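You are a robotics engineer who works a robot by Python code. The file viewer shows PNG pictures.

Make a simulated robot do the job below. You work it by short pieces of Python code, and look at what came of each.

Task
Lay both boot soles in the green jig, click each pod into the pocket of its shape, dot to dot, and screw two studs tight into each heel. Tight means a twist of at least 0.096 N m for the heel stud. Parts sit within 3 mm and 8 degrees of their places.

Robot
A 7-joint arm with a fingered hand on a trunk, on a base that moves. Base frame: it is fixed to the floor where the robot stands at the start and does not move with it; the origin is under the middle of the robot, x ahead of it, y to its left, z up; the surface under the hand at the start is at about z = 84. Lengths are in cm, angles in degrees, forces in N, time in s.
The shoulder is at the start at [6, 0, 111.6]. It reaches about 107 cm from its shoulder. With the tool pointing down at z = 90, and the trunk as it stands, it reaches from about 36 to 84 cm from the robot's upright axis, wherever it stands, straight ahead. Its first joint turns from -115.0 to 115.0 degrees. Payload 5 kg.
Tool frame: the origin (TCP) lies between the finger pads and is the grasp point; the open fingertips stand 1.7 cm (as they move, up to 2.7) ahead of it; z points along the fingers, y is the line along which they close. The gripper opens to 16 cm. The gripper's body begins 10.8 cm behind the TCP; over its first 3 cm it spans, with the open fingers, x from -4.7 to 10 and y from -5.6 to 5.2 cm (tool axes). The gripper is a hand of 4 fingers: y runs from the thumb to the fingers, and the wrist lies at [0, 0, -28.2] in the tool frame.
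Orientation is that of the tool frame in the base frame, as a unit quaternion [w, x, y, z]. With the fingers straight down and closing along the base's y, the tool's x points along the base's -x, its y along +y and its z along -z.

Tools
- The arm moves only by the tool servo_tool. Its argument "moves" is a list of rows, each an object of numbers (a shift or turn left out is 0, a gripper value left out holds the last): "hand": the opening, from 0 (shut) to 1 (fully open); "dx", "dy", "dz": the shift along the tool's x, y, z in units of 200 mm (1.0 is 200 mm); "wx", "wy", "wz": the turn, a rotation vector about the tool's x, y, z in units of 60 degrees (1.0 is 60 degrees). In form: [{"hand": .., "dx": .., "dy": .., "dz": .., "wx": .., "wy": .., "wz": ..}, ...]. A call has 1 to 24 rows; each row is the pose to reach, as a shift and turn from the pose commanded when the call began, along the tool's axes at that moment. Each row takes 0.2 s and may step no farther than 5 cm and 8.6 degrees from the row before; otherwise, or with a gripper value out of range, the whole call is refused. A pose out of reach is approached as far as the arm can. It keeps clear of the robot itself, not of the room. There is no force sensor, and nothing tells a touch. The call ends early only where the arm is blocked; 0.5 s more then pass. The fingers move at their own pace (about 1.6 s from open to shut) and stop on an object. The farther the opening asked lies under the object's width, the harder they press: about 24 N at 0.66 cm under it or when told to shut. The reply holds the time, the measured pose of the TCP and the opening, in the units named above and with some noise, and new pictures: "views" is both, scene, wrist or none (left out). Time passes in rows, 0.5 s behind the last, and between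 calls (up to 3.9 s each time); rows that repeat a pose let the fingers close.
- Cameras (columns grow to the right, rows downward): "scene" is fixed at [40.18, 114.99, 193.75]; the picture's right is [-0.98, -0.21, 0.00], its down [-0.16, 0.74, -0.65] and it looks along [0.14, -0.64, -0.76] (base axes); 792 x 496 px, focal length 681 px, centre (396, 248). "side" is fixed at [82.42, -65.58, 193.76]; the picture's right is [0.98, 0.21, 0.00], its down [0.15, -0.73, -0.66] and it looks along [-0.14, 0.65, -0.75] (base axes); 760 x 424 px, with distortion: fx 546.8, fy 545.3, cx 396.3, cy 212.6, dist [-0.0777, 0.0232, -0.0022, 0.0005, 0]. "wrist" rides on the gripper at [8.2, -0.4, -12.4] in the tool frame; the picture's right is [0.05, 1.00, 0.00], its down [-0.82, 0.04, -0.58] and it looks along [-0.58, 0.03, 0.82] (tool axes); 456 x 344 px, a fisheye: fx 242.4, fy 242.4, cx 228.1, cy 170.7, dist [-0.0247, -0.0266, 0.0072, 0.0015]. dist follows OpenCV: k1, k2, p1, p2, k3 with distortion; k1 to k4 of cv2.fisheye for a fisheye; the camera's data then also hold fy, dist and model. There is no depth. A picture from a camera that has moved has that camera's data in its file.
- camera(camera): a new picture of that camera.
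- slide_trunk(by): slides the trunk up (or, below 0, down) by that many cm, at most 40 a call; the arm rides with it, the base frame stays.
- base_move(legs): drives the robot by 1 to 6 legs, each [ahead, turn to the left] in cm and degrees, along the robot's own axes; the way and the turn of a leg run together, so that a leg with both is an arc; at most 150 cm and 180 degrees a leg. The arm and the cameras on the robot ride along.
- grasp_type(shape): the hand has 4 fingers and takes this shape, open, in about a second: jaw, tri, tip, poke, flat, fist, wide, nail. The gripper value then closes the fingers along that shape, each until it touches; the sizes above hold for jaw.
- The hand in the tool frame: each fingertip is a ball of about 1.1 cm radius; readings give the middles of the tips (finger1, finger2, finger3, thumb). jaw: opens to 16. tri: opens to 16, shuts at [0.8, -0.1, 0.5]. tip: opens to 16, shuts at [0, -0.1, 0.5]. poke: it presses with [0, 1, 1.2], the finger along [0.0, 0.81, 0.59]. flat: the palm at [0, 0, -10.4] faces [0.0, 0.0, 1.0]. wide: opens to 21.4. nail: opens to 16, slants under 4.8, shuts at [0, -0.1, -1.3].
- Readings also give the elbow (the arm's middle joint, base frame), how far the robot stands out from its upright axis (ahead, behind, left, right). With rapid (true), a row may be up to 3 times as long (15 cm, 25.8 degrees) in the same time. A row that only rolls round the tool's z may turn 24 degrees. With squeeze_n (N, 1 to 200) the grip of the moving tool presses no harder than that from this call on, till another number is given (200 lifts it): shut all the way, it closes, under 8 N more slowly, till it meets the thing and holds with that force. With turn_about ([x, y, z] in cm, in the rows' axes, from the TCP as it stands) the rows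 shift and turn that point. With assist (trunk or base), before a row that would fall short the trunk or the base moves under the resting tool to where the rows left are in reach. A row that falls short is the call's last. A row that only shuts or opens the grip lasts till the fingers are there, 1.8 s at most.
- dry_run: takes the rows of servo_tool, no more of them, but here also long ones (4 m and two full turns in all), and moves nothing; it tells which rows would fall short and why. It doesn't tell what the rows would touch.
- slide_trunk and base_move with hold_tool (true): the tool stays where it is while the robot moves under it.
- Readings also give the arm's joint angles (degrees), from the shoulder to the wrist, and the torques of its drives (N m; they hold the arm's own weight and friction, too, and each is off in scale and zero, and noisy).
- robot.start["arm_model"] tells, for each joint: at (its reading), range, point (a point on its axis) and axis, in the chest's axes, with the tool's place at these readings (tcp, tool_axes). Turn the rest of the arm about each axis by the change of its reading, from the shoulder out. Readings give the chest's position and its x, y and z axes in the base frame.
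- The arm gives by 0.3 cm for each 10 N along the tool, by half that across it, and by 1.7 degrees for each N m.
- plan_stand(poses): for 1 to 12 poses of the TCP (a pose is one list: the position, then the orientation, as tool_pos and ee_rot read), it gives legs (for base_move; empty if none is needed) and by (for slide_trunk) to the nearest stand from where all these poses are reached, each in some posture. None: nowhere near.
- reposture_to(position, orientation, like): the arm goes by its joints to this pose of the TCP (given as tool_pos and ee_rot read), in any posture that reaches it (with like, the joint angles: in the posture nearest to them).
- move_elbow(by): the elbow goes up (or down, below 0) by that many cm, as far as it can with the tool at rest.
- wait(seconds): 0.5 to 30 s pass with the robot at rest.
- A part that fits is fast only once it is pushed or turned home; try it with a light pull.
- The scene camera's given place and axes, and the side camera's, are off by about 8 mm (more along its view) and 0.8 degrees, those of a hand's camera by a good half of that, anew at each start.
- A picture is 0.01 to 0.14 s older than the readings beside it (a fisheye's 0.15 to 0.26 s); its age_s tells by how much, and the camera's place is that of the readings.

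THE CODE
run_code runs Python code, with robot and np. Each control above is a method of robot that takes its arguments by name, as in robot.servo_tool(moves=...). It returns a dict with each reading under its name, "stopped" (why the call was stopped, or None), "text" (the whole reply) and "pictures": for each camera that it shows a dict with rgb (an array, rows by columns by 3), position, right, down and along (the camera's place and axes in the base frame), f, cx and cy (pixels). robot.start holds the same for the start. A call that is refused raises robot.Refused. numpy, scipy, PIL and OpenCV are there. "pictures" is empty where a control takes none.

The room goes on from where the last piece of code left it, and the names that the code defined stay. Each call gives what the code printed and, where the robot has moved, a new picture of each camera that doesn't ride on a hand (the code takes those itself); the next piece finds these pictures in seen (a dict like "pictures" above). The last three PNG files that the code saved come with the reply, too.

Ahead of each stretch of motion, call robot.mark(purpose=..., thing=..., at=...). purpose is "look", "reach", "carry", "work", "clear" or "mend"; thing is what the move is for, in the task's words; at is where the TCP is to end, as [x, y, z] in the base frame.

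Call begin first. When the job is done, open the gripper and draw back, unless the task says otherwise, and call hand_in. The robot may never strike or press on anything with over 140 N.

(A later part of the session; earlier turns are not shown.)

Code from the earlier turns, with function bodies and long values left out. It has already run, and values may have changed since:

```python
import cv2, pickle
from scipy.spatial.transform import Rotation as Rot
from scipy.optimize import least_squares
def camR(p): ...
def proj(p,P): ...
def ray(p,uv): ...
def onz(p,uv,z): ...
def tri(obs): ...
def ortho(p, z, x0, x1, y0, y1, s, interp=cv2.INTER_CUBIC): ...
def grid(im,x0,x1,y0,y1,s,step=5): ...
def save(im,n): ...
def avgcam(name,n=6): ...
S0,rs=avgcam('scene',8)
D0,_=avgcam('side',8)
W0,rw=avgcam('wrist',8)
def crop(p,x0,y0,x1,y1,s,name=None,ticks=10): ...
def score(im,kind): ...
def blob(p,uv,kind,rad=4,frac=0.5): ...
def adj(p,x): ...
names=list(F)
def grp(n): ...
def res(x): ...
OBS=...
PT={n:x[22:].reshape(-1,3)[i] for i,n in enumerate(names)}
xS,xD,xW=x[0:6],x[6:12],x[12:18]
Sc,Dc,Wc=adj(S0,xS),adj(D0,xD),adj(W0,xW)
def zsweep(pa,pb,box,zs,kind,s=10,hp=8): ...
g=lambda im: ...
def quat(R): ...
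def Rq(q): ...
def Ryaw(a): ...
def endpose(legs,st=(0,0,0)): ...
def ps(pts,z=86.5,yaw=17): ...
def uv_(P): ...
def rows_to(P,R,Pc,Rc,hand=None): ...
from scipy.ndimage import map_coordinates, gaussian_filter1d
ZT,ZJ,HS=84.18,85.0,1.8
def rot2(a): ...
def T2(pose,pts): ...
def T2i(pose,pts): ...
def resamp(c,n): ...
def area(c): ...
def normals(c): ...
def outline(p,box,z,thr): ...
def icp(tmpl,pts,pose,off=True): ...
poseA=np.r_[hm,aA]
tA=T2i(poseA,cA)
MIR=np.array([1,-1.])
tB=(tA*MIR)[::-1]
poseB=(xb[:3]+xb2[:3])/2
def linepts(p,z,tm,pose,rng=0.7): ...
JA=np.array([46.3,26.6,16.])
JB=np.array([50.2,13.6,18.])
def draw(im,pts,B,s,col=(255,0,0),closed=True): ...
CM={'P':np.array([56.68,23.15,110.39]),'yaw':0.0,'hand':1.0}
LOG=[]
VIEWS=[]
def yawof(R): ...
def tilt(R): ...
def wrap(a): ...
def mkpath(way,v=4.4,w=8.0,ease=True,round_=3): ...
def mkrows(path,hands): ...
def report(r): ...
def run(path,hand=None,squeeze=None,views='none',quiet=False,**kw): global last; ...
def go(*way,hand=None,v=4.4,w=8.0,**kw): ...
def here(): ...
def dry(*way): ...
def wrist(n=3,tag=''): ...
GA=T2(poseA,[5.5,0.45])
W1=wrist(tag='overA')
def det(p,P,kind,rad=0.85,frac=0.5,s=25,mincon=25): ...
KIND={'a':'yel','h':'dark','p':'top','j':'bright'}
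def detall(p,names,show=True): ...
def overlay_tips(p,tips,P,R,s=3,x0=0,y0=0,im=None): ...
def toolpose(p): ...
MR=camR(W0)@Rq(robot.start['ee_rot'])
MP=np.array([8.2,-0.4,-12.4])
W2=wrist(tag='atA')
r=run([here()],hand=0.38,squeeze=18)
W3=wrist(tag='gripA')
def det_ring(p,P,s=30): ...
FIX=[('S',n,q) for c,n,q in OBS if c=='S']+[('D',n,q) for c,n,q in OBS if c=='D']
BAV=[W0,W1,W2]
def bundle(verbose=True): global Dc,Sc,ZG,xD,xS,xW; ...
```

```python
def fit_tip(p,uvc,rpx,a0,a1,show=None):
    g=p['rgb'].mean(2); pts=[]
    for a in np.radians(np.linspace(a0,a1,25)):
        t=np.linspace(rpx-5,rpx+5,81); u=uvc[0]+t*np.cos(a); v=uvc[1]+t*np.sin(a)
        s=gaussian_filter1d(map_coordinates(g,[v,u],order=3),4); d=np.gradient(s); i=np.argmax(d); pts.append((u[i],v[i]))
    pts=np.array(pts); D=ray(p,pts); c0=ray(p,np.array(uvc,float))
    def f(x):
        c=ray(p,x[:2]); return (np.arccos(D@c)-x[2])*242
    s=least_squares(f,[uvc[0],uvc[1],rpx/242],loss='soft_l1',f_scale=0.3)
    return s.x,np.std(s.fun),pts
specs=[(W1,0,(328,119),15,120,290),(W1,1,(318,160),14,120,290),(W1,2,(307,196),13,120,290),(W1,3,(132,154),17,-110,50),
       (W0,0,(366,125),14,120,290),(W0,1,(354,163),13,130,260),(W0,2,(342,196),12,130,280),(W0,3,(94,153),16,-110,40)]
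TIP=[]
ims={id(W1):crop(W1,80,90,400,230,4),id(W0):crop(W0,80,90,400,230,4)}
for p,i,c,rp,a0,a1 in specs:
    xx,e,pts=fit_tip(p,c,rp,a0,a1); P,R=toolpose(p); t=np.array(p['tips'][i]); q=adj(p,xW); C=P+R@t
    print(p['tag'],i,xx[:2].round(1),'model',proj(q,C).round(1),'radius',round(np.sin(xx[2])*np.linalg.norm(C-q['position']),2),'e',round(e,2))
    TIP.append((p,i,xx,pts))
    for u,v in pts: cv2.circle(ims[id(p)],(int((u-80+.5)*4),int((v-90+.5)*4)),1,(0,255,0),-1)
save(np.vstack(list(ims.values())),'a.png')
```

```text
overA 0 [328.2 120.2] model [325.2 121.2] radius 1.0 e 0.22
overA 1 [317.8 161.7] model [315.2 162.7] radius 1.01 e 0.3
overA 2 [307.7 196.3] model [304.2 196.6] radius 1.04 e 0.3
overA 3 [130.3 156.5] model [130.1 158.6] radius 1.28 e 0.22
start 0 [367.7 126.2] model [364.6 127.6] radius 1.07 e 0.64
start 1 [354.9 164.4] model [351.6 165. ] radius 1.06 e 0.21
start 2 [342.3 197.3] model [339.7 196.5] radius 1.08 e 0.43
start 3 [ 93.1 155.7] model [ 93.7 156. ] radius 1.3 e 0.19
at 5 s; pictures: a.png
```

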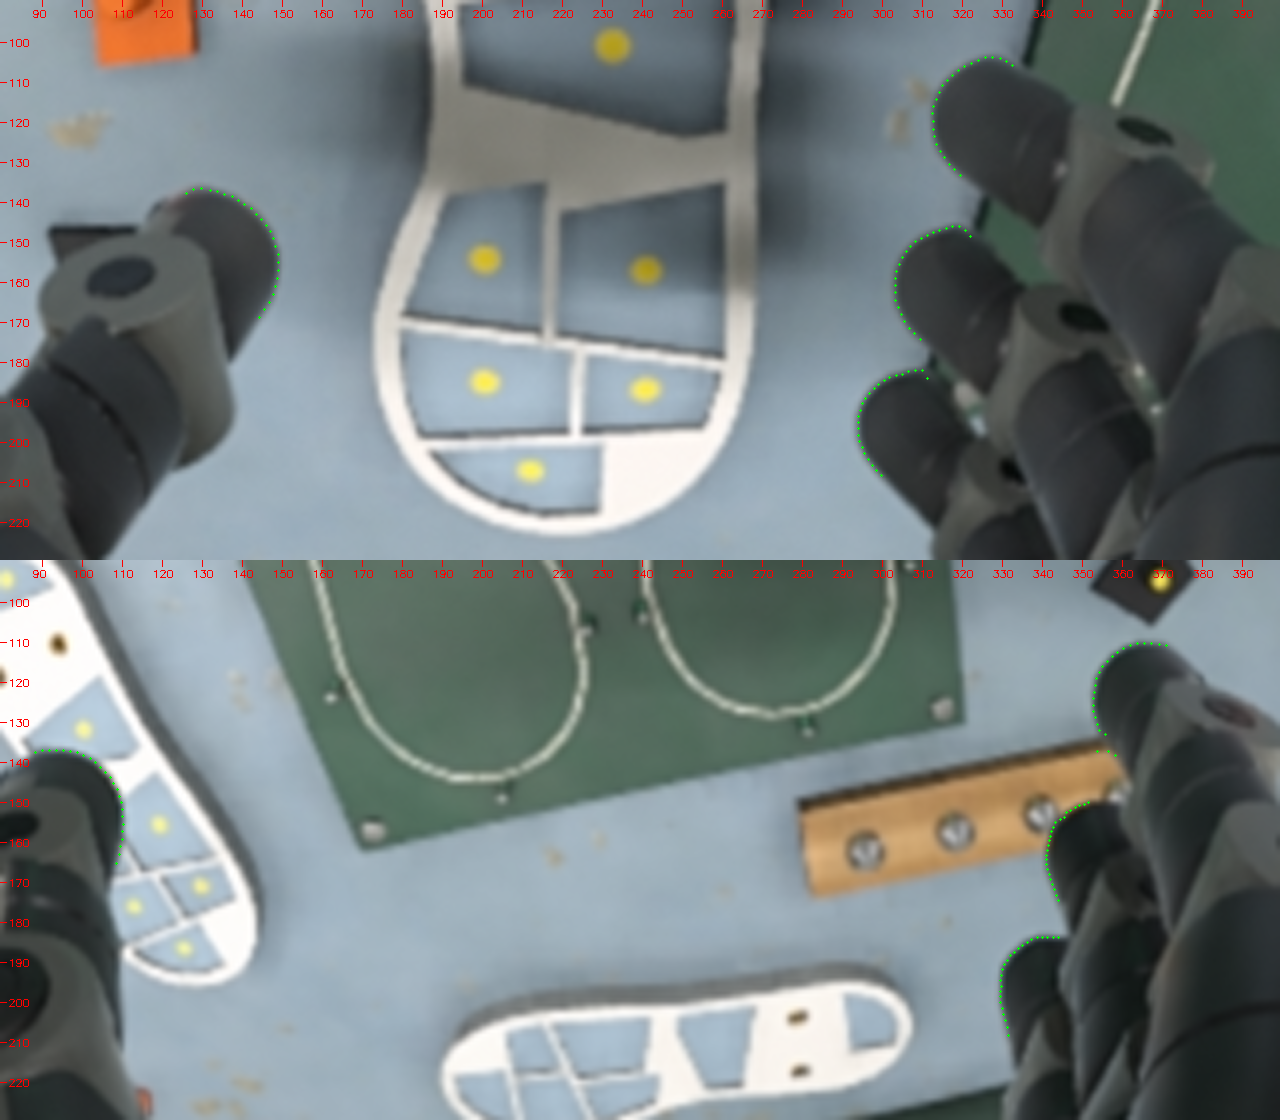

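```python
TIPO=[]
for p,i,xx,pts in TIP:
    P,R=toolpose(p); TIPO.append((p,P+R@np.array(p['tips'][i]),xx[:2]))
def bundle(verbose=True):
    global xS,xD,xW,Sc,Dc,ZG
    nm=list(PT); ix={n:i for i,n in enumerate(nm)}; nv=len(BAV); gs=sorted(set(n[0] for n in nm)); ng=len(gs)
    sets=[]
    for c in 'SD':
        o=[(n,q) for cc,n,q in FIX if cc==c]; sets.append(([ix[n] for n,q in o],np.array([q for n,q in o]),np.array([0.4 if n[0]=='j' else 0.2 for n,q in o])))
    for v in BAV:
        o=list(v['obs'].items()); sets.append(([ix[n] for n,q in o],np.array([q for n,q in o]),np.array([0.8 if n[0]=='j' else 0.3 for n,q in o])))
    gi=np.array([gs.index(n[0]) for n in nm]); o0=18+6*nv
    def cams_(x):
        cs=[adj(S0,x[0:6]),adj(D0,x[6:12])]
        for i,v in enumerate(BAV): cs.append(adj(adj(v,x[12:18]),x[18+6*i:24+6*i]))
        return cs
    def f(x):
        P=x[o0+ng:].reshape(-1,3); r=[]
        for c,(ii,q,sg) in zip(cams_(x),sets): r.append(((proj(c,P[ii])-q)/sg[:,None]).ravel())
        r+=[x[0:12]/np.tile([.6,.6,1,.6,.6,.6],2),x[12:18]/.35,x[18:o0]/np.tile([.025,.025,.025,.04,.04,.04],nv),(P[:,2]-x[o0:o0+ng][gi])/0.02]
        r+=[(proj(adj(p,x[12:18]),C)-q)/1.2 for p,C,q in TIPO]
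        return np.concatenate(r)
    P=np.array([PT[n] for n in nm]); x0=np.r_[xS,xD,xW,np.zeros(6*nv),[P[gi==k,2].mean() for k in range(ng)],P.ravel()]
    s=least_squares(f,x0,loss='soft_l1',f_scale=2); x=s.x
    xS,xD,xW=x[0:6],x[6:12],x[12:18]; Sc,Dc=adj(S0,xS),adj(D0,xD); ZG=dict(zip(gs,x[o0:o0+ng]))
    for n in nm: PT[n]=x[o0+ng:].reshape(-1,3)[ix[n]]
    if verbose:
        sd=np.sqrt(np.diag(np.linalg.inv(s.jac.T@s.jac)))
        print(x[:18].reshape(3,6).round(2),'\nsd',sd[12:18].round(2),{k:round(float(v),2) for k,v in ZG.items()},sd[o0].round(2))
        for i,(c,(ii,q,sg)) in enumerate(zip(cams_(x),sets)):
            print(i,'rms px',np.sqrt(np.mean((proj(c,x[o0+ng:].reshape(-1,3)[ii])-q)**2)).round(2),x[6+6*i:12+6*i].round(2) if i>1 else '')
        print('tips',(s.fun[-2*len(TIPO):]*1.2).round(1))
bundle()
def remap_world():
    global ZT,ZJ,poseA,poseB,tA,tB,SA
    ZT=ZG['a']-1.4; ZJ=ZT+0.82
    cA=outline(Dc,(54,86,-10,10),ZT+HS,190); cB=outline(Sc,(77,96,13,45),ZT+HS,170); cB2=outline(Dc,(77,96,13,45),ZT+HS,185)
    hm=(PT['hA1'][:2]+PT['hA2'][:2])/2; d=PT['hA1'][:2]-PT['hA2'][:2]; poseA=np.r_[hm,np.degrees(np.arctan2(d[1],d[0]))-90]
    tA=T2i(poseA,cA); tB=(tA*MIR)[::-1]
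    SA={n:np.r_[T2i(poseA,PT[n][:2]),PT[n][2]-ZT] for n in names[:9]}
    xb,e=icp(tB,cB,poseB); xb2,e=icp(tB,cB2,poseB); poseB=(xb[:3]+xb2[:3])/2; print('A',poseA.round(2),'B',xb.round(2),xb2.round(2),(PT['hB1']+PT['hB2'])/2)
    for it in range(3):
        for nm,tm,J in (('A',tA,JA),('B',tB,JB)):
            xs=[icp(tm,linepts(p,ZJ,tm,J,0.6),J)[0] for p in (Sc,Dc)]; J[:]=np.mean(xs,0)[:3]
            if it==2: print('J'+nm,np.round(xs,2).tolist())
remap_world(); print(ZT,ZJ); print({k:v.round(2).tolist() for k,v in SA.items()})
def pnp(p,model,obs,x0):
    q=adj(p,xW) if p.get('model')=='fisheye' else p; nm=list(obs); M=np.array([model[n] for n in nm]); U=np.array([obs[n] for n in nm])
    def f(x): return (proj(q,Rot.from_euler('xyz',x[3:],degrees=True).apply(M)+x[:3])-U).ravel()
    s=least_squares(f,x0,loss='soft_l1',f_scale=0.5); return s.x,np.sqrt(np.mean(s.fun**2))
for v in (W2,W3):
    xx,e=pnp(v,SA,v['obs'],np.r_[poseA[:2],ZT,0,0,poseA[2]]); print(v['tag'],xx.round(2),round(e,2))
```

```text
[[ 0.32  0.17  0.23  0.23 -0.39  0.68]
 [-0.19  0.31 -1.15  0.08  0.09  0.28]
 [-0.1   0.05  0.27 -0.16 -0.25 -0.16]] 
sd [0.05 0.04 0.07 0.09 0.1  0.11] {'a': 85.16, 'h': 85.55, 'j': 84.87, 'p': 85.4} 0.08
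0 rms px 0.07 
1 rms px 0.1 
2 rms px 0.13 [ 0.01 -0.    0.01 -0.   -0.01  0.01]
3 rms px 0.09 [ 0.01 -0.01  0.01 -0.02 -0.01 -0.02]
4 rms px 0.08 [-0.02  0.01 -0.01  0.02  0.01  0.01]
tips [ 0.3 -0.3  0.4  0.3 -1.   0.   0.   1.2  0.1  0.5 -0.4 -0.  -0.1 -1.   0.2 -0.6]
A [63.32 -2.57 20.39] B [ 84.7   35.91 -76.72   0.02] [ 84.71  35.84 -76.75  -0.03] [84.71415642 35.92277763 85.55288265]
JA [[46.5, 26.87, 17.13, 0.01], [46.5, 26.86, 17.2, 0.02]]
JB [[50.53, 13.78, 16.99, 0.02], [50.54, 13.8, 17.0, 0.02]]
83.76375487682913 84.58375487682912
{'aH': [-3.96, 0.75, 1.4], 'aM': [4.37, 0.79, 1.4], 'a1': [10.38, 1.99, 1.4], 'a2': [10.2, -2.16, 1.4], 'a3': [14.29, 2.27, 1.4], 'a4': [14.23, -2.24, 1.4], 'aT': [17.57, -0.93, 1.4], 'hA1': [0.0, 2.1, 1.79], 'hA2': [-0.0, -2.1, 1.79]}
atA [63.31 -2.55 83.76  0.18  0.1  20.38] 0.04
gripA [63.22 -2.26 83.98  0.03  0.15 18.96] 0.02
at 5 s; pictures: none, as the robot has not moved
```

```python
def tp(p):
    P,R=toolpose(p); return np.r_[P,CM['yaw']+wrap(yawof(R)-CM['yaw'])]
def tool_for(tool,obj,tgt):
    # tool=(x,y,z,yaw) holding obj=(x,y,z,yaw); where must the tool be for obj to be at tgt
    da=wrap(tgt[3]-obj[3]); xy=np.asarray(tgt[:2])+rot2(da)@(np.asarray(tool[:2])-obj[:2])
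    return np.r_[xy,tool[2]+tgt[2]-obj[2],tool[3]+da]
tl=tp(W3); tg=tool_for(tl,xx[[0,1,2,5]],np.r_[JA[:2],ZJ,JA[2]]); print(tl,tg)
robot.mark(purpose='carry',thing='dotted boot sole',at=list(tg[:3]))
h=here()
r=go(h+[0,0,5.5,0],tg+[0,0,5,0],tg+[0,0,2.0,0],v=3.5)
W4=wrist(tag='hoverA'); print(tp(W4))
crop(W4,0,0,456,344,3,'a.png',ticks=20)
def soleobs(p,model,x6):
    q=adj(p,xW) if p.get('model')=='fisheye' else p; o={}
    for n,m in model.items():
        P=Rot.from_euler('xyz',x6[3:],degrees=True).apply(m)+x6[:3]
        d=det_ring(q,P) if (n[0]=='h' and p.get('model')=='fisheye') else det(q,P,KIND[n[0]],rad=0.6 if n[0]=='h' else 0.85)
        if d is not None:o[n]=d[0]
    return o
xa,e=pnp(W4,SA,W3['obs'],np.r_[JA[:2],ZJ+2,0,0,JA[2]]); o=soleobs(W4,SA,xa); xa,e=pnp(W4,SA,o,xa); print(list(o),xa.round(2),e,'target',JA.round(2))
```

```text
[68.20308431  0.23721198 86.12539114 20.02238171] [51.56128999 29.21184989 86.73283869 18.22798594]
t 7.9 cmd [51.56 29.21 88.73] 18.2 meas-cmd [0.17 0.06 0.33] 0.07 tilt [-0.13  0.09] grip 7.04 J [-17.6, 33.2, 18.9, 103.2, -28.2, 53.6, -79.0] 
[51.71535797 29.3482085  89.1792294  18.3014852 ]
['aM', 'a1', 'a2', 'a3', 'a4', 'aT', 'hA1', 'hA2'] [46.68 26.93 87.05 -0.01  0.94 17.17] 0.05824811785101051 target [46.5  26.87 17.16]
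at 8 s; pictures: scene, side, a.png
```

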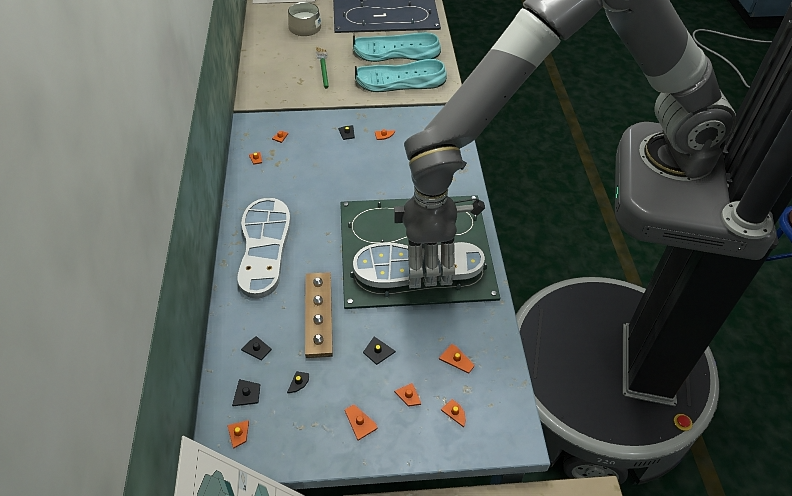

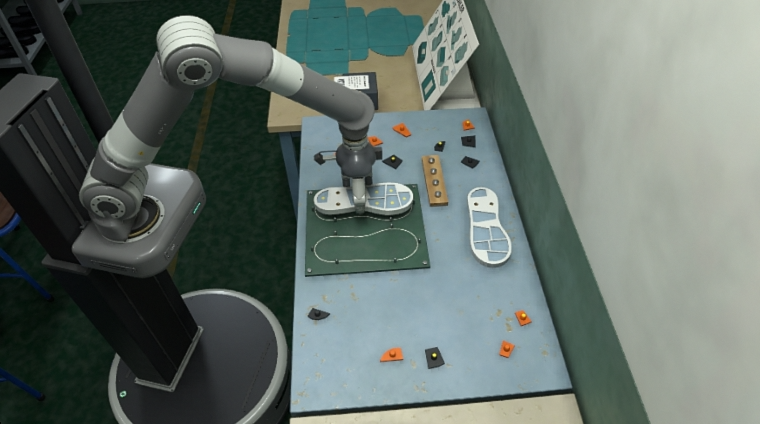

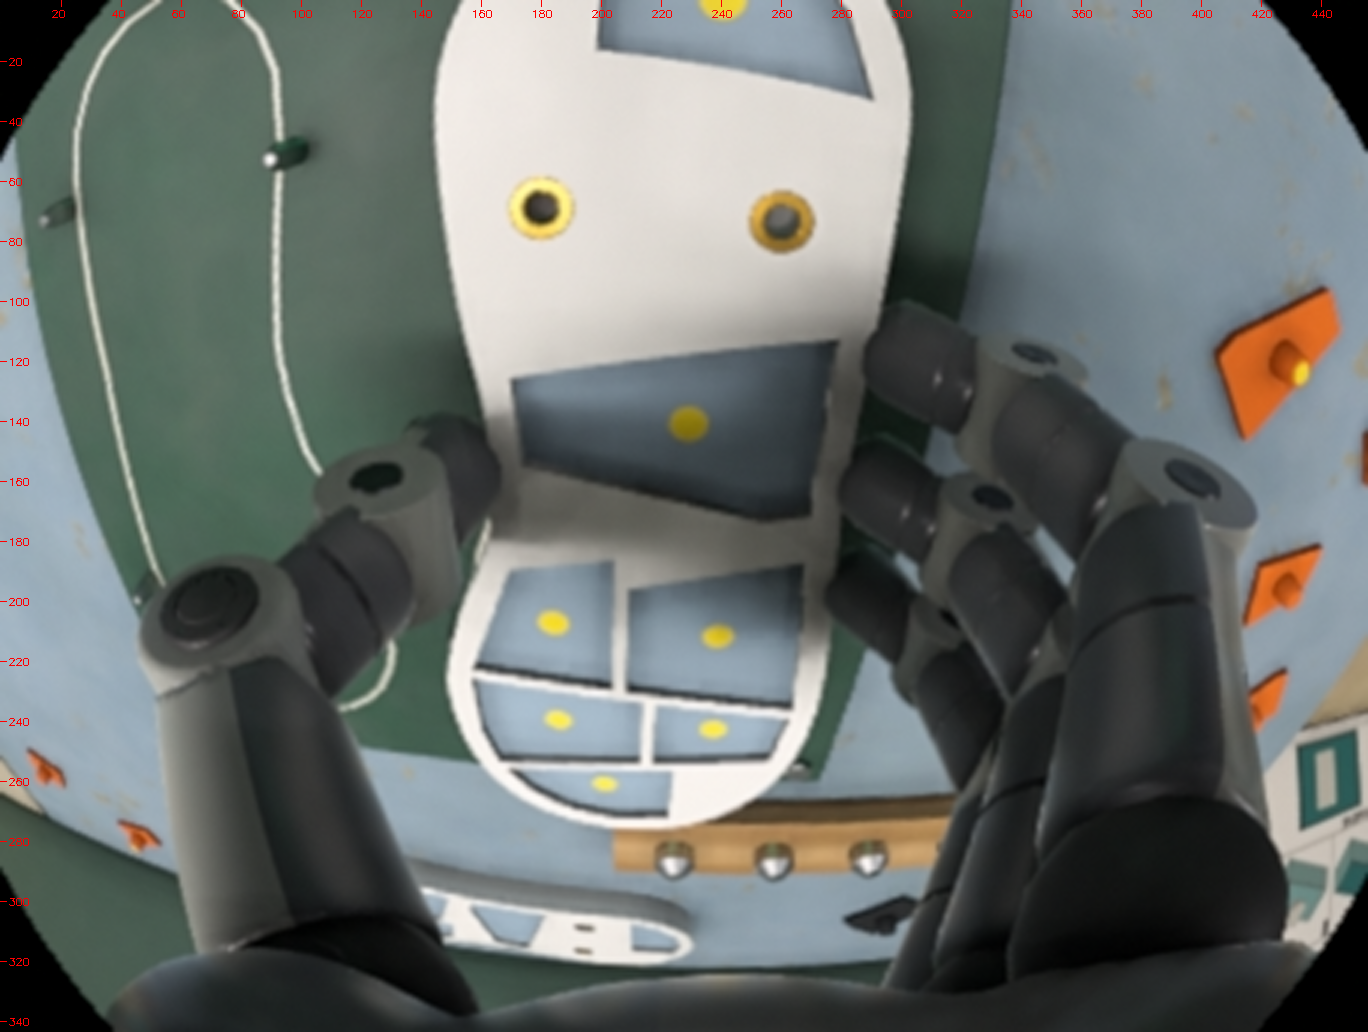

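```python
def fixed(n=4):
    s,_=avgcam('scene',n); d,_=avgcam('side',n); return adj(s,xS),adj(d,xD)
def pnpm(ps,model,x0):
    obs=[soleobs(p,model,x0) for p in ps]
    def f(x):
        return np.concatenate([(proj(p,Rot.from_euler('xyz',x[3:],degrees=True).apply(np.array([model[n] for n in o]))+x[:3])-np.array(list(o.values()))).ravel() for p,o in zip(ps,obs) if o])
    s=least_squares(f,x0,loss='soft_l1',f_scale=0.2); return s.x,np.median(np.abs(s.fun)),[list(o) for o in obs]
W5=wrist(tag='hoverA2'); print(tp(W5))
xa,e=pnp(W5,SA,soleobs(W5,SA,xa),xa); print(xa.round(2),e)
S1,D1=fixed(); print(pnpm([S1,D1],SA,xa))
print(detall(W5,['p2','j2','hB1','hB2']))
crop(S1,335,225,505,315,8,'a.png')
```

```text
[51.71535797 29.3482085  89.1792294  18.3014852 ]
[46.68 26.93 87.05 -0.03  0.94 17.17] 0.05039823970188489
(array([46.60944264, 26.87555599, 86.81770606, -0.13740809,  0.97881037, 17.2148338 ]), np.float64(0.03837062403080438), [['aH', 'a1', 'a2', 'a3', 'a4', 'aT', 'hA1'], ['aH', 'a1', 'a2', 'a3', 'a4', 'aT', 'hA1', 'hA2']])
p2 [433.4 123.9] r 0.41 [0.09 0.31]
hB1 [194.3 308.9] r 0.42 [0.48 0.07]
hB2 [193.8 316.6] r 0.43 [0.45 0.07]
{'p2': array([433.37245485, 123.9047217 ]), 'hB1': array([194.32725042, 308.88507297]), 'hB2': array([193.84292474, 316.58214055])}
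at 8 s; pictures: a.png
```

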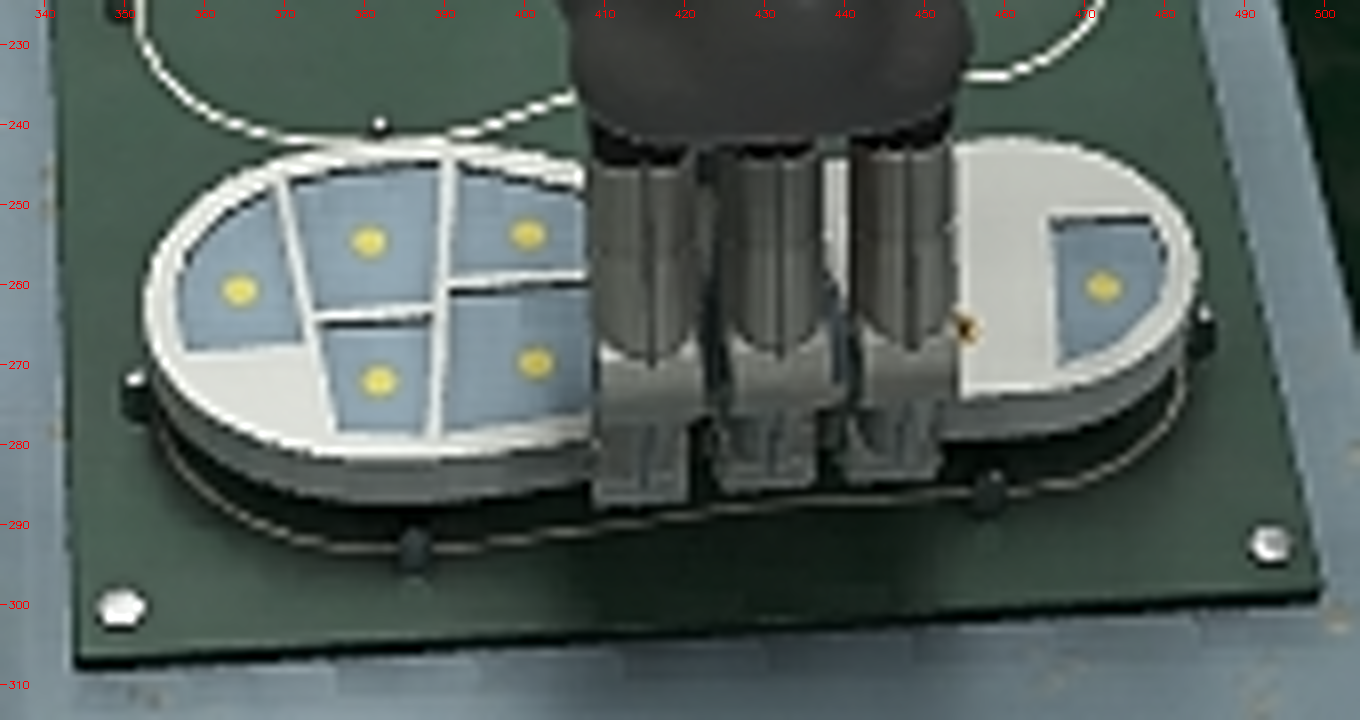

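```python
print(detall(W4,['p2','hB1','hB2'])); print(W4['age_s'],W5['age_s'])
print(np.abs(W4['rgb']-W5['rgb']).mean())
S1b=adj(seen['scene'],xS) if 'scene' in seen else None
print(seen.keys())
print(robot.dry_run(moves=[dict(dx=0.0)])['text'])
print(last['text'])
```

```text
p2 [433.4 123.9] r 0.41 [0.09 0.31]
hB1 [194.3 308.9] r 0.42 [0.47 0.07]
hB2 [193.8 316.6] r 0.43 [0.46 0.06]
{'p2': array([433.35438577, 123.91558511]), 'hB1': array([194.31579988, 308.88072612]), 'hB2': array([193.8187329 , 316.58297999])}
0.211 0.211
0.50358695
dict_keys(['scene', 'side'])
every row is in reach
fingertips at the last pose, as now bent (base frame): [[47.4, 32.4, 88.2], [50.3, 33.2, 88.2], [53.0, 34.4, 88.1], [53.2, 24.4, 88.4]]
time: 7.9
tool_pos: [51.73, 29.27, 89.06]
ee_rot: [-0.001, -0.159, 0.987, 0.001]
grip_width: 7.04
shape: jaw
fingertips: [[3.04, 4.29, 0.59], [0.02, 4.22, 0.61], [-3.02, 4.51, 0.66], [0.08, -5.13, 0.38]]
joint angles: [-17.6, 33.2, 18.9, 103.2, -28.2, 53.6, -79.0]
joint torques: [1.25, -28.56, 4.72, -9.02, 0.35, -0.07, 0.1]
elbow: [28.56, 8.61, 141.99]
joints allow a turn about the tool's z of: [350.0, -110.0]
trunk travel left (down, up): [-72.5, 26.5]
robot x, y, heading: [0.07, -0.05, -0.0]
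stands out: [58.1, 30.2, 38.6, 34.5]
chest position: [0.0, -0.01, 111.51]
chest axes: [[1.0, 0.0, -0.0001], [0.0, 1.0, -0.0001], [0.0001, 0.0001, 1.0]]
at 8 s; pictures: scene, side
```

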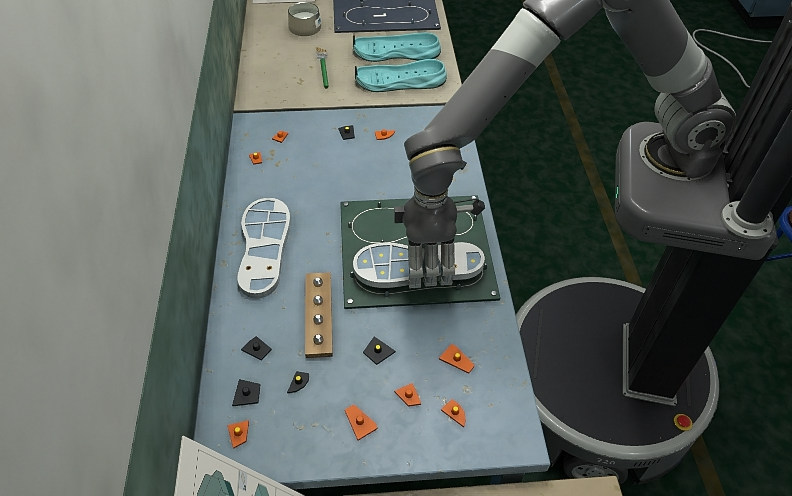

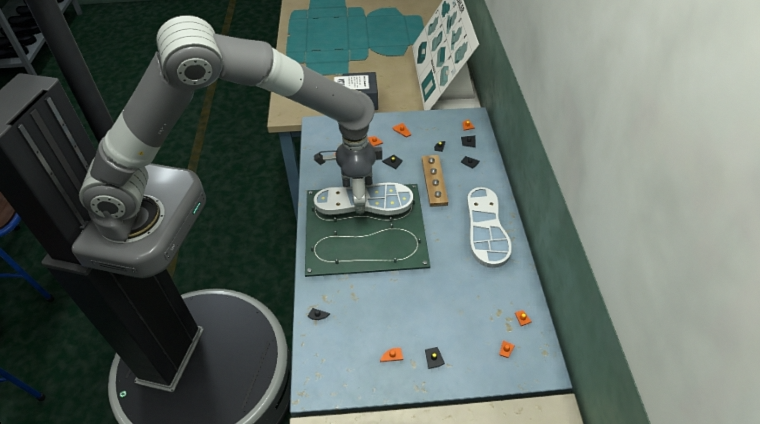

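```python
import inspect
def bundle(verbose=True,vs=(.03,.04)):
    global xS,xD,xW,Sc,Dc,ZG
    nm=list(PT); ix={n:i for i,n in enumerate(nm)}; nv=len(BAV); gs=sorted(set(n[0] for n in nm)); ng=len(gs)
    sets=[]
    for c in 'SD':
        o=[(n,q) for cc,n,q in FIX if cc==c]; sets.append(([ix[n] for n,q in o],np.array([q for n,q in o]),np.array([0.4 if n[0]=='j' else 0.2 for n,q in o])))
    for v in BAV:
        o=list(v['obs'].items()); sets.append(([ix[n] for n,q in o],np.array([q for n,q in o]),np.array([0.8 if n[0]=='j' else 0.3 for n,q in o])))
    gi=np.array([gs.index(n[0]) for n in nm]); o0=18+6*nv; zsig=np.array([100 if n[0]=='f' else 0.02 for n in nm])
    def cams_(x):
        cs=[adj(S0,x[0:6]),adj(D0,x[6:12])]
        for i,v in enumerate(BAV): cs.append(adj(adj(v,x[12:18]),x[18+6*i:24+6*i]))
        return cs
    def f(x):
        P=x[o0+ng:].reshape(-1,3); r=[]
        for c,(ii,q,sg) in zip(cams_(x),sets): r.append(((proj(c,P[ii])-q)/sg[:,None]).ravel())
        r+=[x[0:12]/np.tile([.6,.6,1,.6,.6,.6],2),x[12:18]/.35,x[18:o0]/np.tile([vs[0]]*3+[vs[1]]*3,nv),(P[:,2]-x[o0:o0+ng][gi])/zsig]
        r+=[(proj(adj(p,x[12:18]),C)-q)/1.2 for p,C,q in TIPO]
        return np.concatenate(r)
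    P=np.array([PT[n] for n in nm]); x0=np.r_[xS,xD,xW,np.zeros(6*nv),[P[gi==k,2].mean() for k in range(ng)],P.ravel()]
    s=least_squares(f,x0,loss='soft_l1',f_scale=2,max_nfev=25); x=s.x
    xS,xD,xW=x[0:6],x[6:12],x[12:18]; Sc,Dc=adj(S0,xS),adj(D0,xD); ZG=dict(zip(gs,x[o0:o0+ng]))
    for n in nm: PT[n]=x[o0+ng:].reshape(-1,3)[ix[n]]
    if verbose:
        sd=np.sqrt(np.diag(np.linalg.inv(s.jac.T@s.jac)))
        print(x[:18].reshape(3,6).round(2),'\nsd',sd[12:18].round(2),{k:round(float(v),2) for k,v in ZG.items()},sd[o0].round(2))
        for i,(c,(ii,q,sg)) in enumerate(zip(cams_(x),sets)):
            print(i,'rms px',np.sqrt(np.mean((proj(c,x[o0+ng:].reshape(-1,3)[ii])-q)**2)).round(2),(BAV[i-2]['tag'],(x[6+6*i:9+6*i]@camR(BAV[i-2])).round(2),(x[9+6*i:12+6*i]@camR(BAV[i-2])).round(2)) if i>1 else '')
        print('tips',(s.fun[-2*len(TIPO):]*1.2).round(1))
xf=pnpm([S1,D1],SA,xa)[0]
W4['obs']=detall(W4,['p2','hB1','hB2'],False)
ow=soleobs(W4,SA,xa)
for n,m in SA.items():
    PT['f1'+n]=Rot.from_euler('xyz',xf[3:],degrees=True).apply(m)+xf[:3]
    if n in ow: W4['obs']['f1'+n]=ow[n]
for c,p in (('S',S1),('D',D1)):
    for n,q in soleobs(p,SA,xf).items():
        if not(c=='S' and n=='hA1'): FIX.append((c,'f1'+n,q))
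PT.pop('f1aM'); W4['obs'].pop('f1aM')
BAV.append(W4); bundle(); remap_world()
xa,e=pnp(W4,SA,ow,xa); print(xa.round(2),e); S1,D1=fixed(); xf=pnpm([S1,D1],SA,xa)[0]; print(xf.round(2),JA.round(2),ZJ)
```

```text
[[ 0.07  0.02  0.37  0.27 -0.47  0.54]
 [-0.31  0.21 -1.12  0.09  0.02  0.13]
 [-0.06  0.02  0.27 -0.07 -0.14 -0.28]] 
sd [0.05 0.04 0.07 0.07 0.09 0.09] {'a': 85.23, 'f': 88.28, 'h': 85.64, 'j': 84.96, 'p': 85.5} 0.08
0 rms px 0.07 
1 rms px 0.11 
2 rms px 0.14 ('start', array([0.02, 0.02, 0.01]), array([-0.02,  0.01, -0.01]))
3 rms px 0.09 ('overA', array([-0.01,  0.02,  0.  ]), array([-0.01, -0.02,  0.01]))
4 rms px 0.09 ('atA', array([ 0.01, -0.01,  0.05]), array([-0.  ,  0.03,  0.  ]))
5 rms px 0.09 ('hoverA', array([-0.03, -0.02, -0.06]), array([ 0.02, -0.03, -0.01]))
tips [ 0.1 -0.4  0.3  0.3 -1.  -0.  -0.1  1.6  0.   0.3 -0.4 -0.2  0.  -1.2  0.  -0.2]
A [63.3  -2.54 20.23] B [ 84.78  35.8  -76.92   0.01] [ 84.78  35.77 -76.93  -0.03] [84.77669912 35.82238679 85.64584411]
JA [[46.59, 26.88, 16.97, 0.0], [46.56, 26.93, 17.02, 0.02]]
JB [[50.57, 13.83, 16.75, 0.01], [50.56, 13.89, 16.79, 0.02]]
[46.65 26.95 87.09 -0.03  0.94 17.02] 0.05155659127280147
[46.69 26.92 86.91 -0.13  0.97 17.04] [46.58 26.91 17.  ] 84.65494292345751
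at 8 s; pictures: none, as the robot has not moved
```

```python
bundle(vs=(.08,.08)); remap_world()
S1,D1=fixed(); xf=pnpm([S1,D1],SA,xa)[0]; print(xf.round(2),JA.round(2),ZJ)
AM=robot.start['arm_model']
def fk(q):
    R=np.eye(3); t=np.zeros(3)
    for i in range(7):
        a=np.array(AM['axis'][i]);a/=np.linalg.norm(a); p=np.array(AM['point'][i]); Ri=Rot.from_rotvec(a*np.radians(q[i]-AM['at'][i])).as_matrix()
        t=t+R@(p-Ri@p); R=R@Ri
    return R@np.array(AM['tcp'])+t,R@np.array(AM['tool_axes']).T
for P,y,rd in LOG: print(P.round(2),rd['tool_pos'],(fk(rd['joint angles'])[0]+rd['chest position']).round(2))
for v in VIEWS: print(v['tag'],toolpose(v)[0].round(2))
```

```text
[[ 0.16  0.1   0.42  0.24 -0.44  0.58]
 [-0.23  0.17 -1.11  0.12  0.06  0.17]
 [-0.06  0.04  0.28 -0.11 -0.11 -0.2 ]] 
sd [0.06 0.04 0.07 0.09 0.13 0.12] {'a': 85.24, 'f': 88.26, 'h': 85.62, 'j': 84.95, 'p': 85.48} 0.1
0 rms px 0.07 
1 rms px 0.1 
2 rms px 0.12 ('start', array([ 0.03,  0.04, -0.01]), array([-0.02,  0.01, -0.01]))
3 rms px 0.09 ('overA', array([-0.01,  0.03,  0.03]), array([-0.01, -0.03,  0.04]))
4 rms px 0.05 ('atA', array([ 0.  , -0.02,  0.08]), array([-0.  ,  0.03,  0.  ]))
5 rms px 0.07 ('hoverA', array([-0.03, -0.05, -0.11]), array([ 0.01, -0.02, -0.03]))
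tips [ 0.2 -0.4  0.4  0.3 -1.   0.  -0.1  1.4  0.1  0.3 -0.3 -0.1  0.1 -1.1  0.1 -0.5]
A [63.31 -2.55 20.28] B [ 84.74  35.83 -76.85   0.02] [ 84.75  35.77 -76.86  -0.03] [84.75591751 35.83135153 85.62358346]
JA [[46.58, 26.88, 17.04, 0.01], [46.56, 26.88, 17.1, 0.02]]
JB [[50.57, 13.81, 16.81, 0.01], [50.56, 13.84, 16.83, 0.02]]
[46.67 26.89 86.9  -0.11  1.   17.1 ] [46.57 26.88 17.07] 84.65980659618253
[68.24 -0.16 94.  ] [68.3, -0.42, 94.3] [68.26 -0.4  94.22]
[68.24 -0.06 86.  ] [68.28, 0.17, 85.98] [68.21  0.19 85.99]
[68.24 -0.06 86.  ] [68.22, 0.18, 86.07] [68.28  0.18 86.1 ]
[51.56 29.21 88.73] [51.73, 29.27, 89.06] [51.76 29.24 89.09]
start [ 56.64  23.11 110.44]
overA [68.17 -0.36 94.16]
atA [68.22  0.22 86.07]
gripA [68.2   0.24 86.13]
hoverA [51.72 29.35 89.18]
hoverA2 [51.72 29.35 89.18]
at 8 s; pictures: none, as the robot has not moved
```

```python
def best(r,p=None):
    a=[np.array(r['tool_pos']),fk(r['joint angles'])[0]@np.array(r['chest axes'])+r['chest position']]
    if p is not None:a.append(toolpose(p)[0])
    return np.mean(a,0)
r=go((51.52,29.23,87.7,CM['yaw']),v=0.5)
W6=wrist(1,'A2'); print(best(r,W6).round(2))
S1,D1=fixed(2); xf=pnpm([S1,D1],SA,xf+[0,0,-1.1,0,0,0])[0]; print(xf.round(2),JA.round(2),ZJ)
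```

```text
t 8.9 cmd [51.52 29.23 87.7 ] 18.2 meas-cmd [0.09 0.09 0.23] 0.19 tilt [-0.24  0.08] grip 7.04 J [-17.8, 34.2, 18.7, 103.8, -28.2, 51.9, -78.1] 
[51.55 29.25 87.87]
[46.47 26.9  85.81  0.06  0.95 17.15] [46.57 26.88 17.07] 84.65980659618253
at 9 s; pictures: scene, side
```

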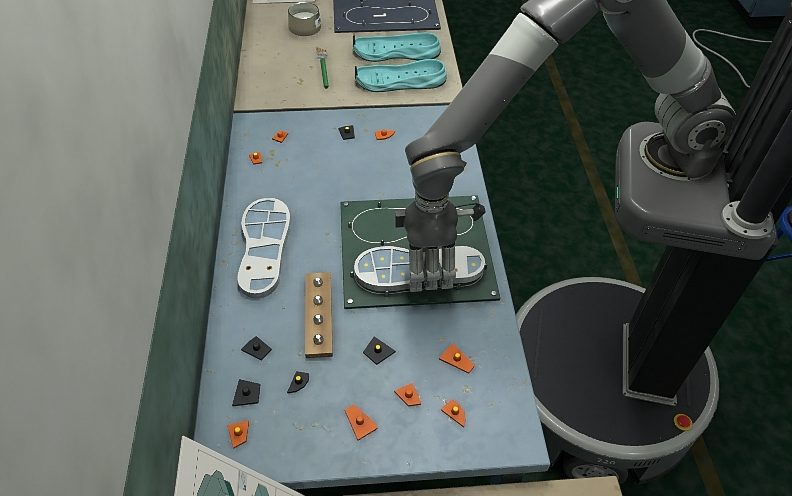

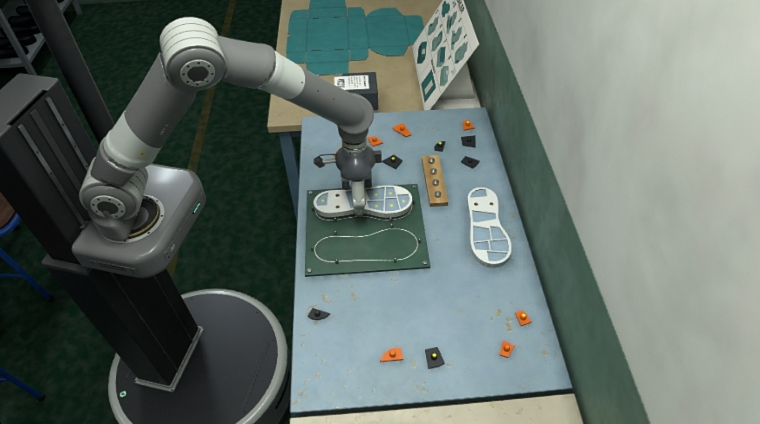

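```python
r=go((51.6,29.23,86.5,CM['yaw']),v=0.45)
W6=wrist(1,'A3'); print(best(r,W6).round(2))
S1,D1=fixed(2); xf=pnpm([S1,D1],SA,xf+[0.1,0,-1.1,0,0,0])[0]; print(xf.round(2),JA.round(2),ZJ)
crop(W6,0,0,456,344,3,'a.png',ticks=20)
```

```text
t 10.1 cmd [51.6  29.23 86.5 ] 18.2 meas-cmd [-0.02  0.15  0.41] 0.19 tilt [-0.04  0.23] grip 7.03 J [-18.0, 35.2, 18.4, 104.0, -28.3, 50.1, -77.2] 
[51.63 29.29 86.86]
[46.54 26.88 84.65  0.05 -0.16 17.11] [46.57 26.88 17.07] 84.65980659618253
at 10 s; pictures: scene, side, a.png
```

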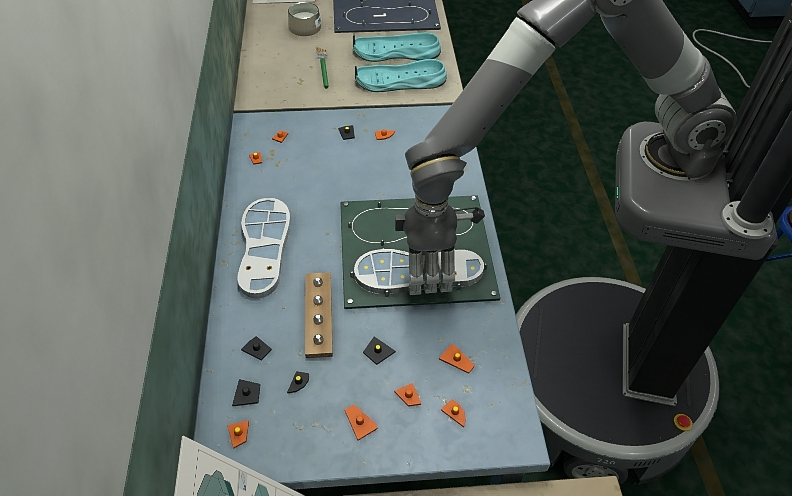

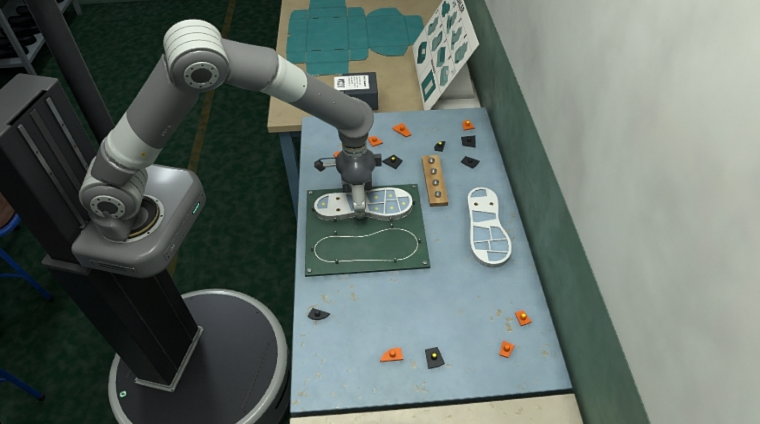

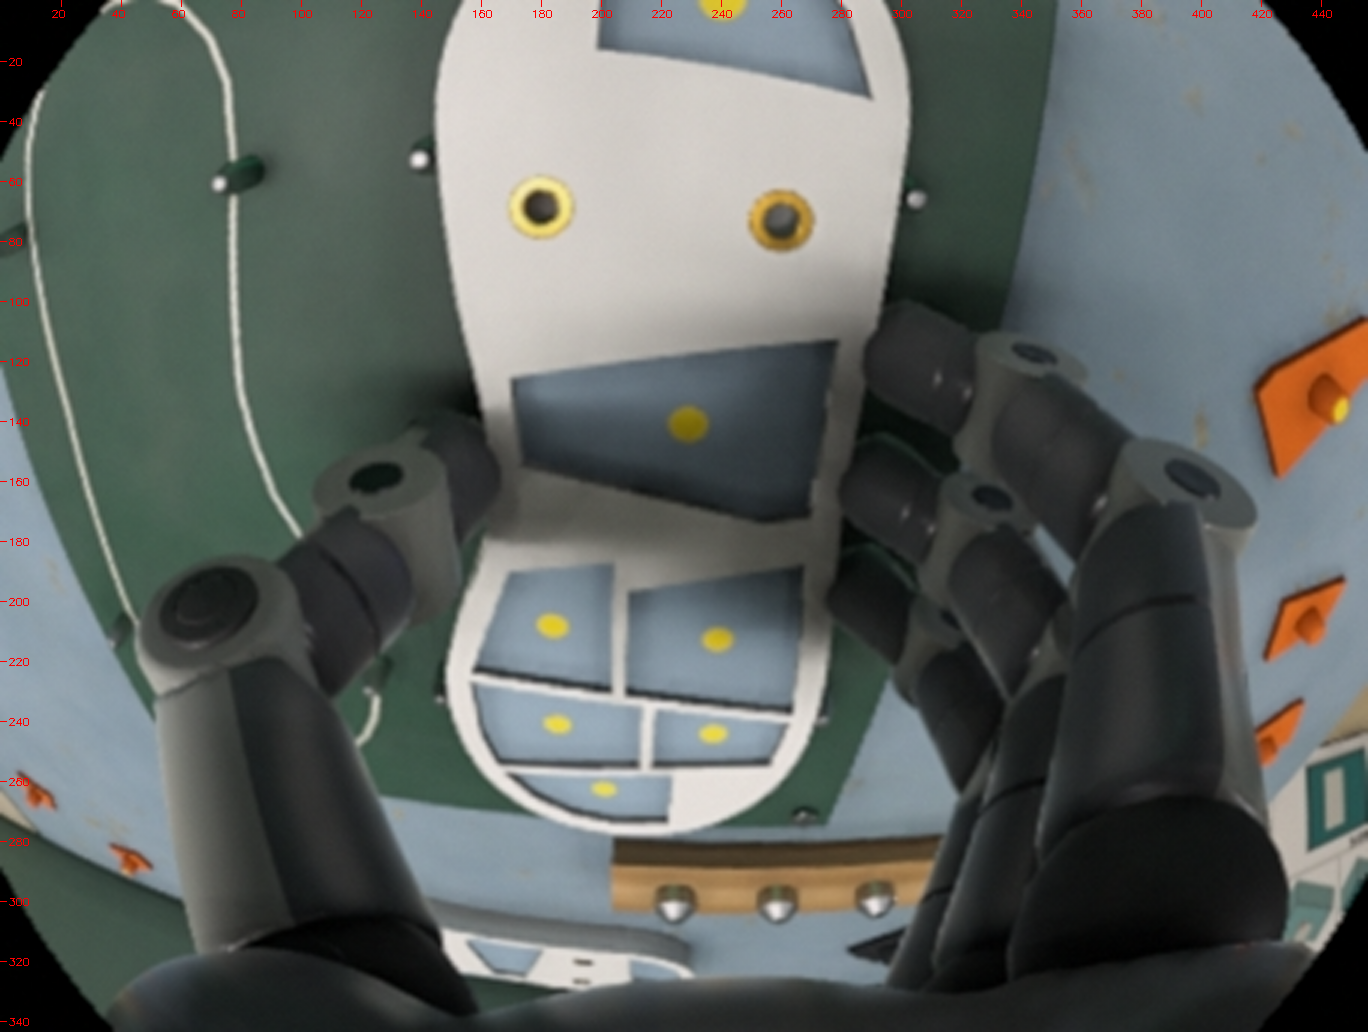

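```python
robot.mark(purpose='clear',thing='dotted boot sole',at=[51.6,29.2,95])
r=run([here()],hand=0.62,quiet=True)
GB=T2(poseB,[5.5,-0.45]); print(GB,poseB)
h=here()
r=go(h+[0,0,9,0],(62,29.5,97,-10),(73,30,97,-45))
W7=wrist(tag='toB')
crop(W7,0,0,456,344,3,'a.png',ticks=20)
print('LED',tri([(Sc,np.array([617,192.])),(Dc,np.array([197,209.]))]).round(1))
a=crop(g(S0['rgb']),600,110,792,270,4,ticks=20); b=crop(g(D0['rgb']),60,150,252,310,4,ticks=20); save(np.hstack([a,b]),'b.png')
```

```text
[85.55990165 30.33793357] [ 84.74755214  35.79619229 -76.85742086]
t 14.3 cmd [73. 30. 97.] -45.0 meas-cmd [ 0.16 -0.12 -0.15] -0.03 tilt [-0.34 -0.23] grip 9.9 J [-22.6, 56.3, 3.5, 46.4, -30.7, 92.7, -47.5] 
LED [16.8  9.2 96.7]
at 14 s; pictures: scene, side, a.png, b.png
```

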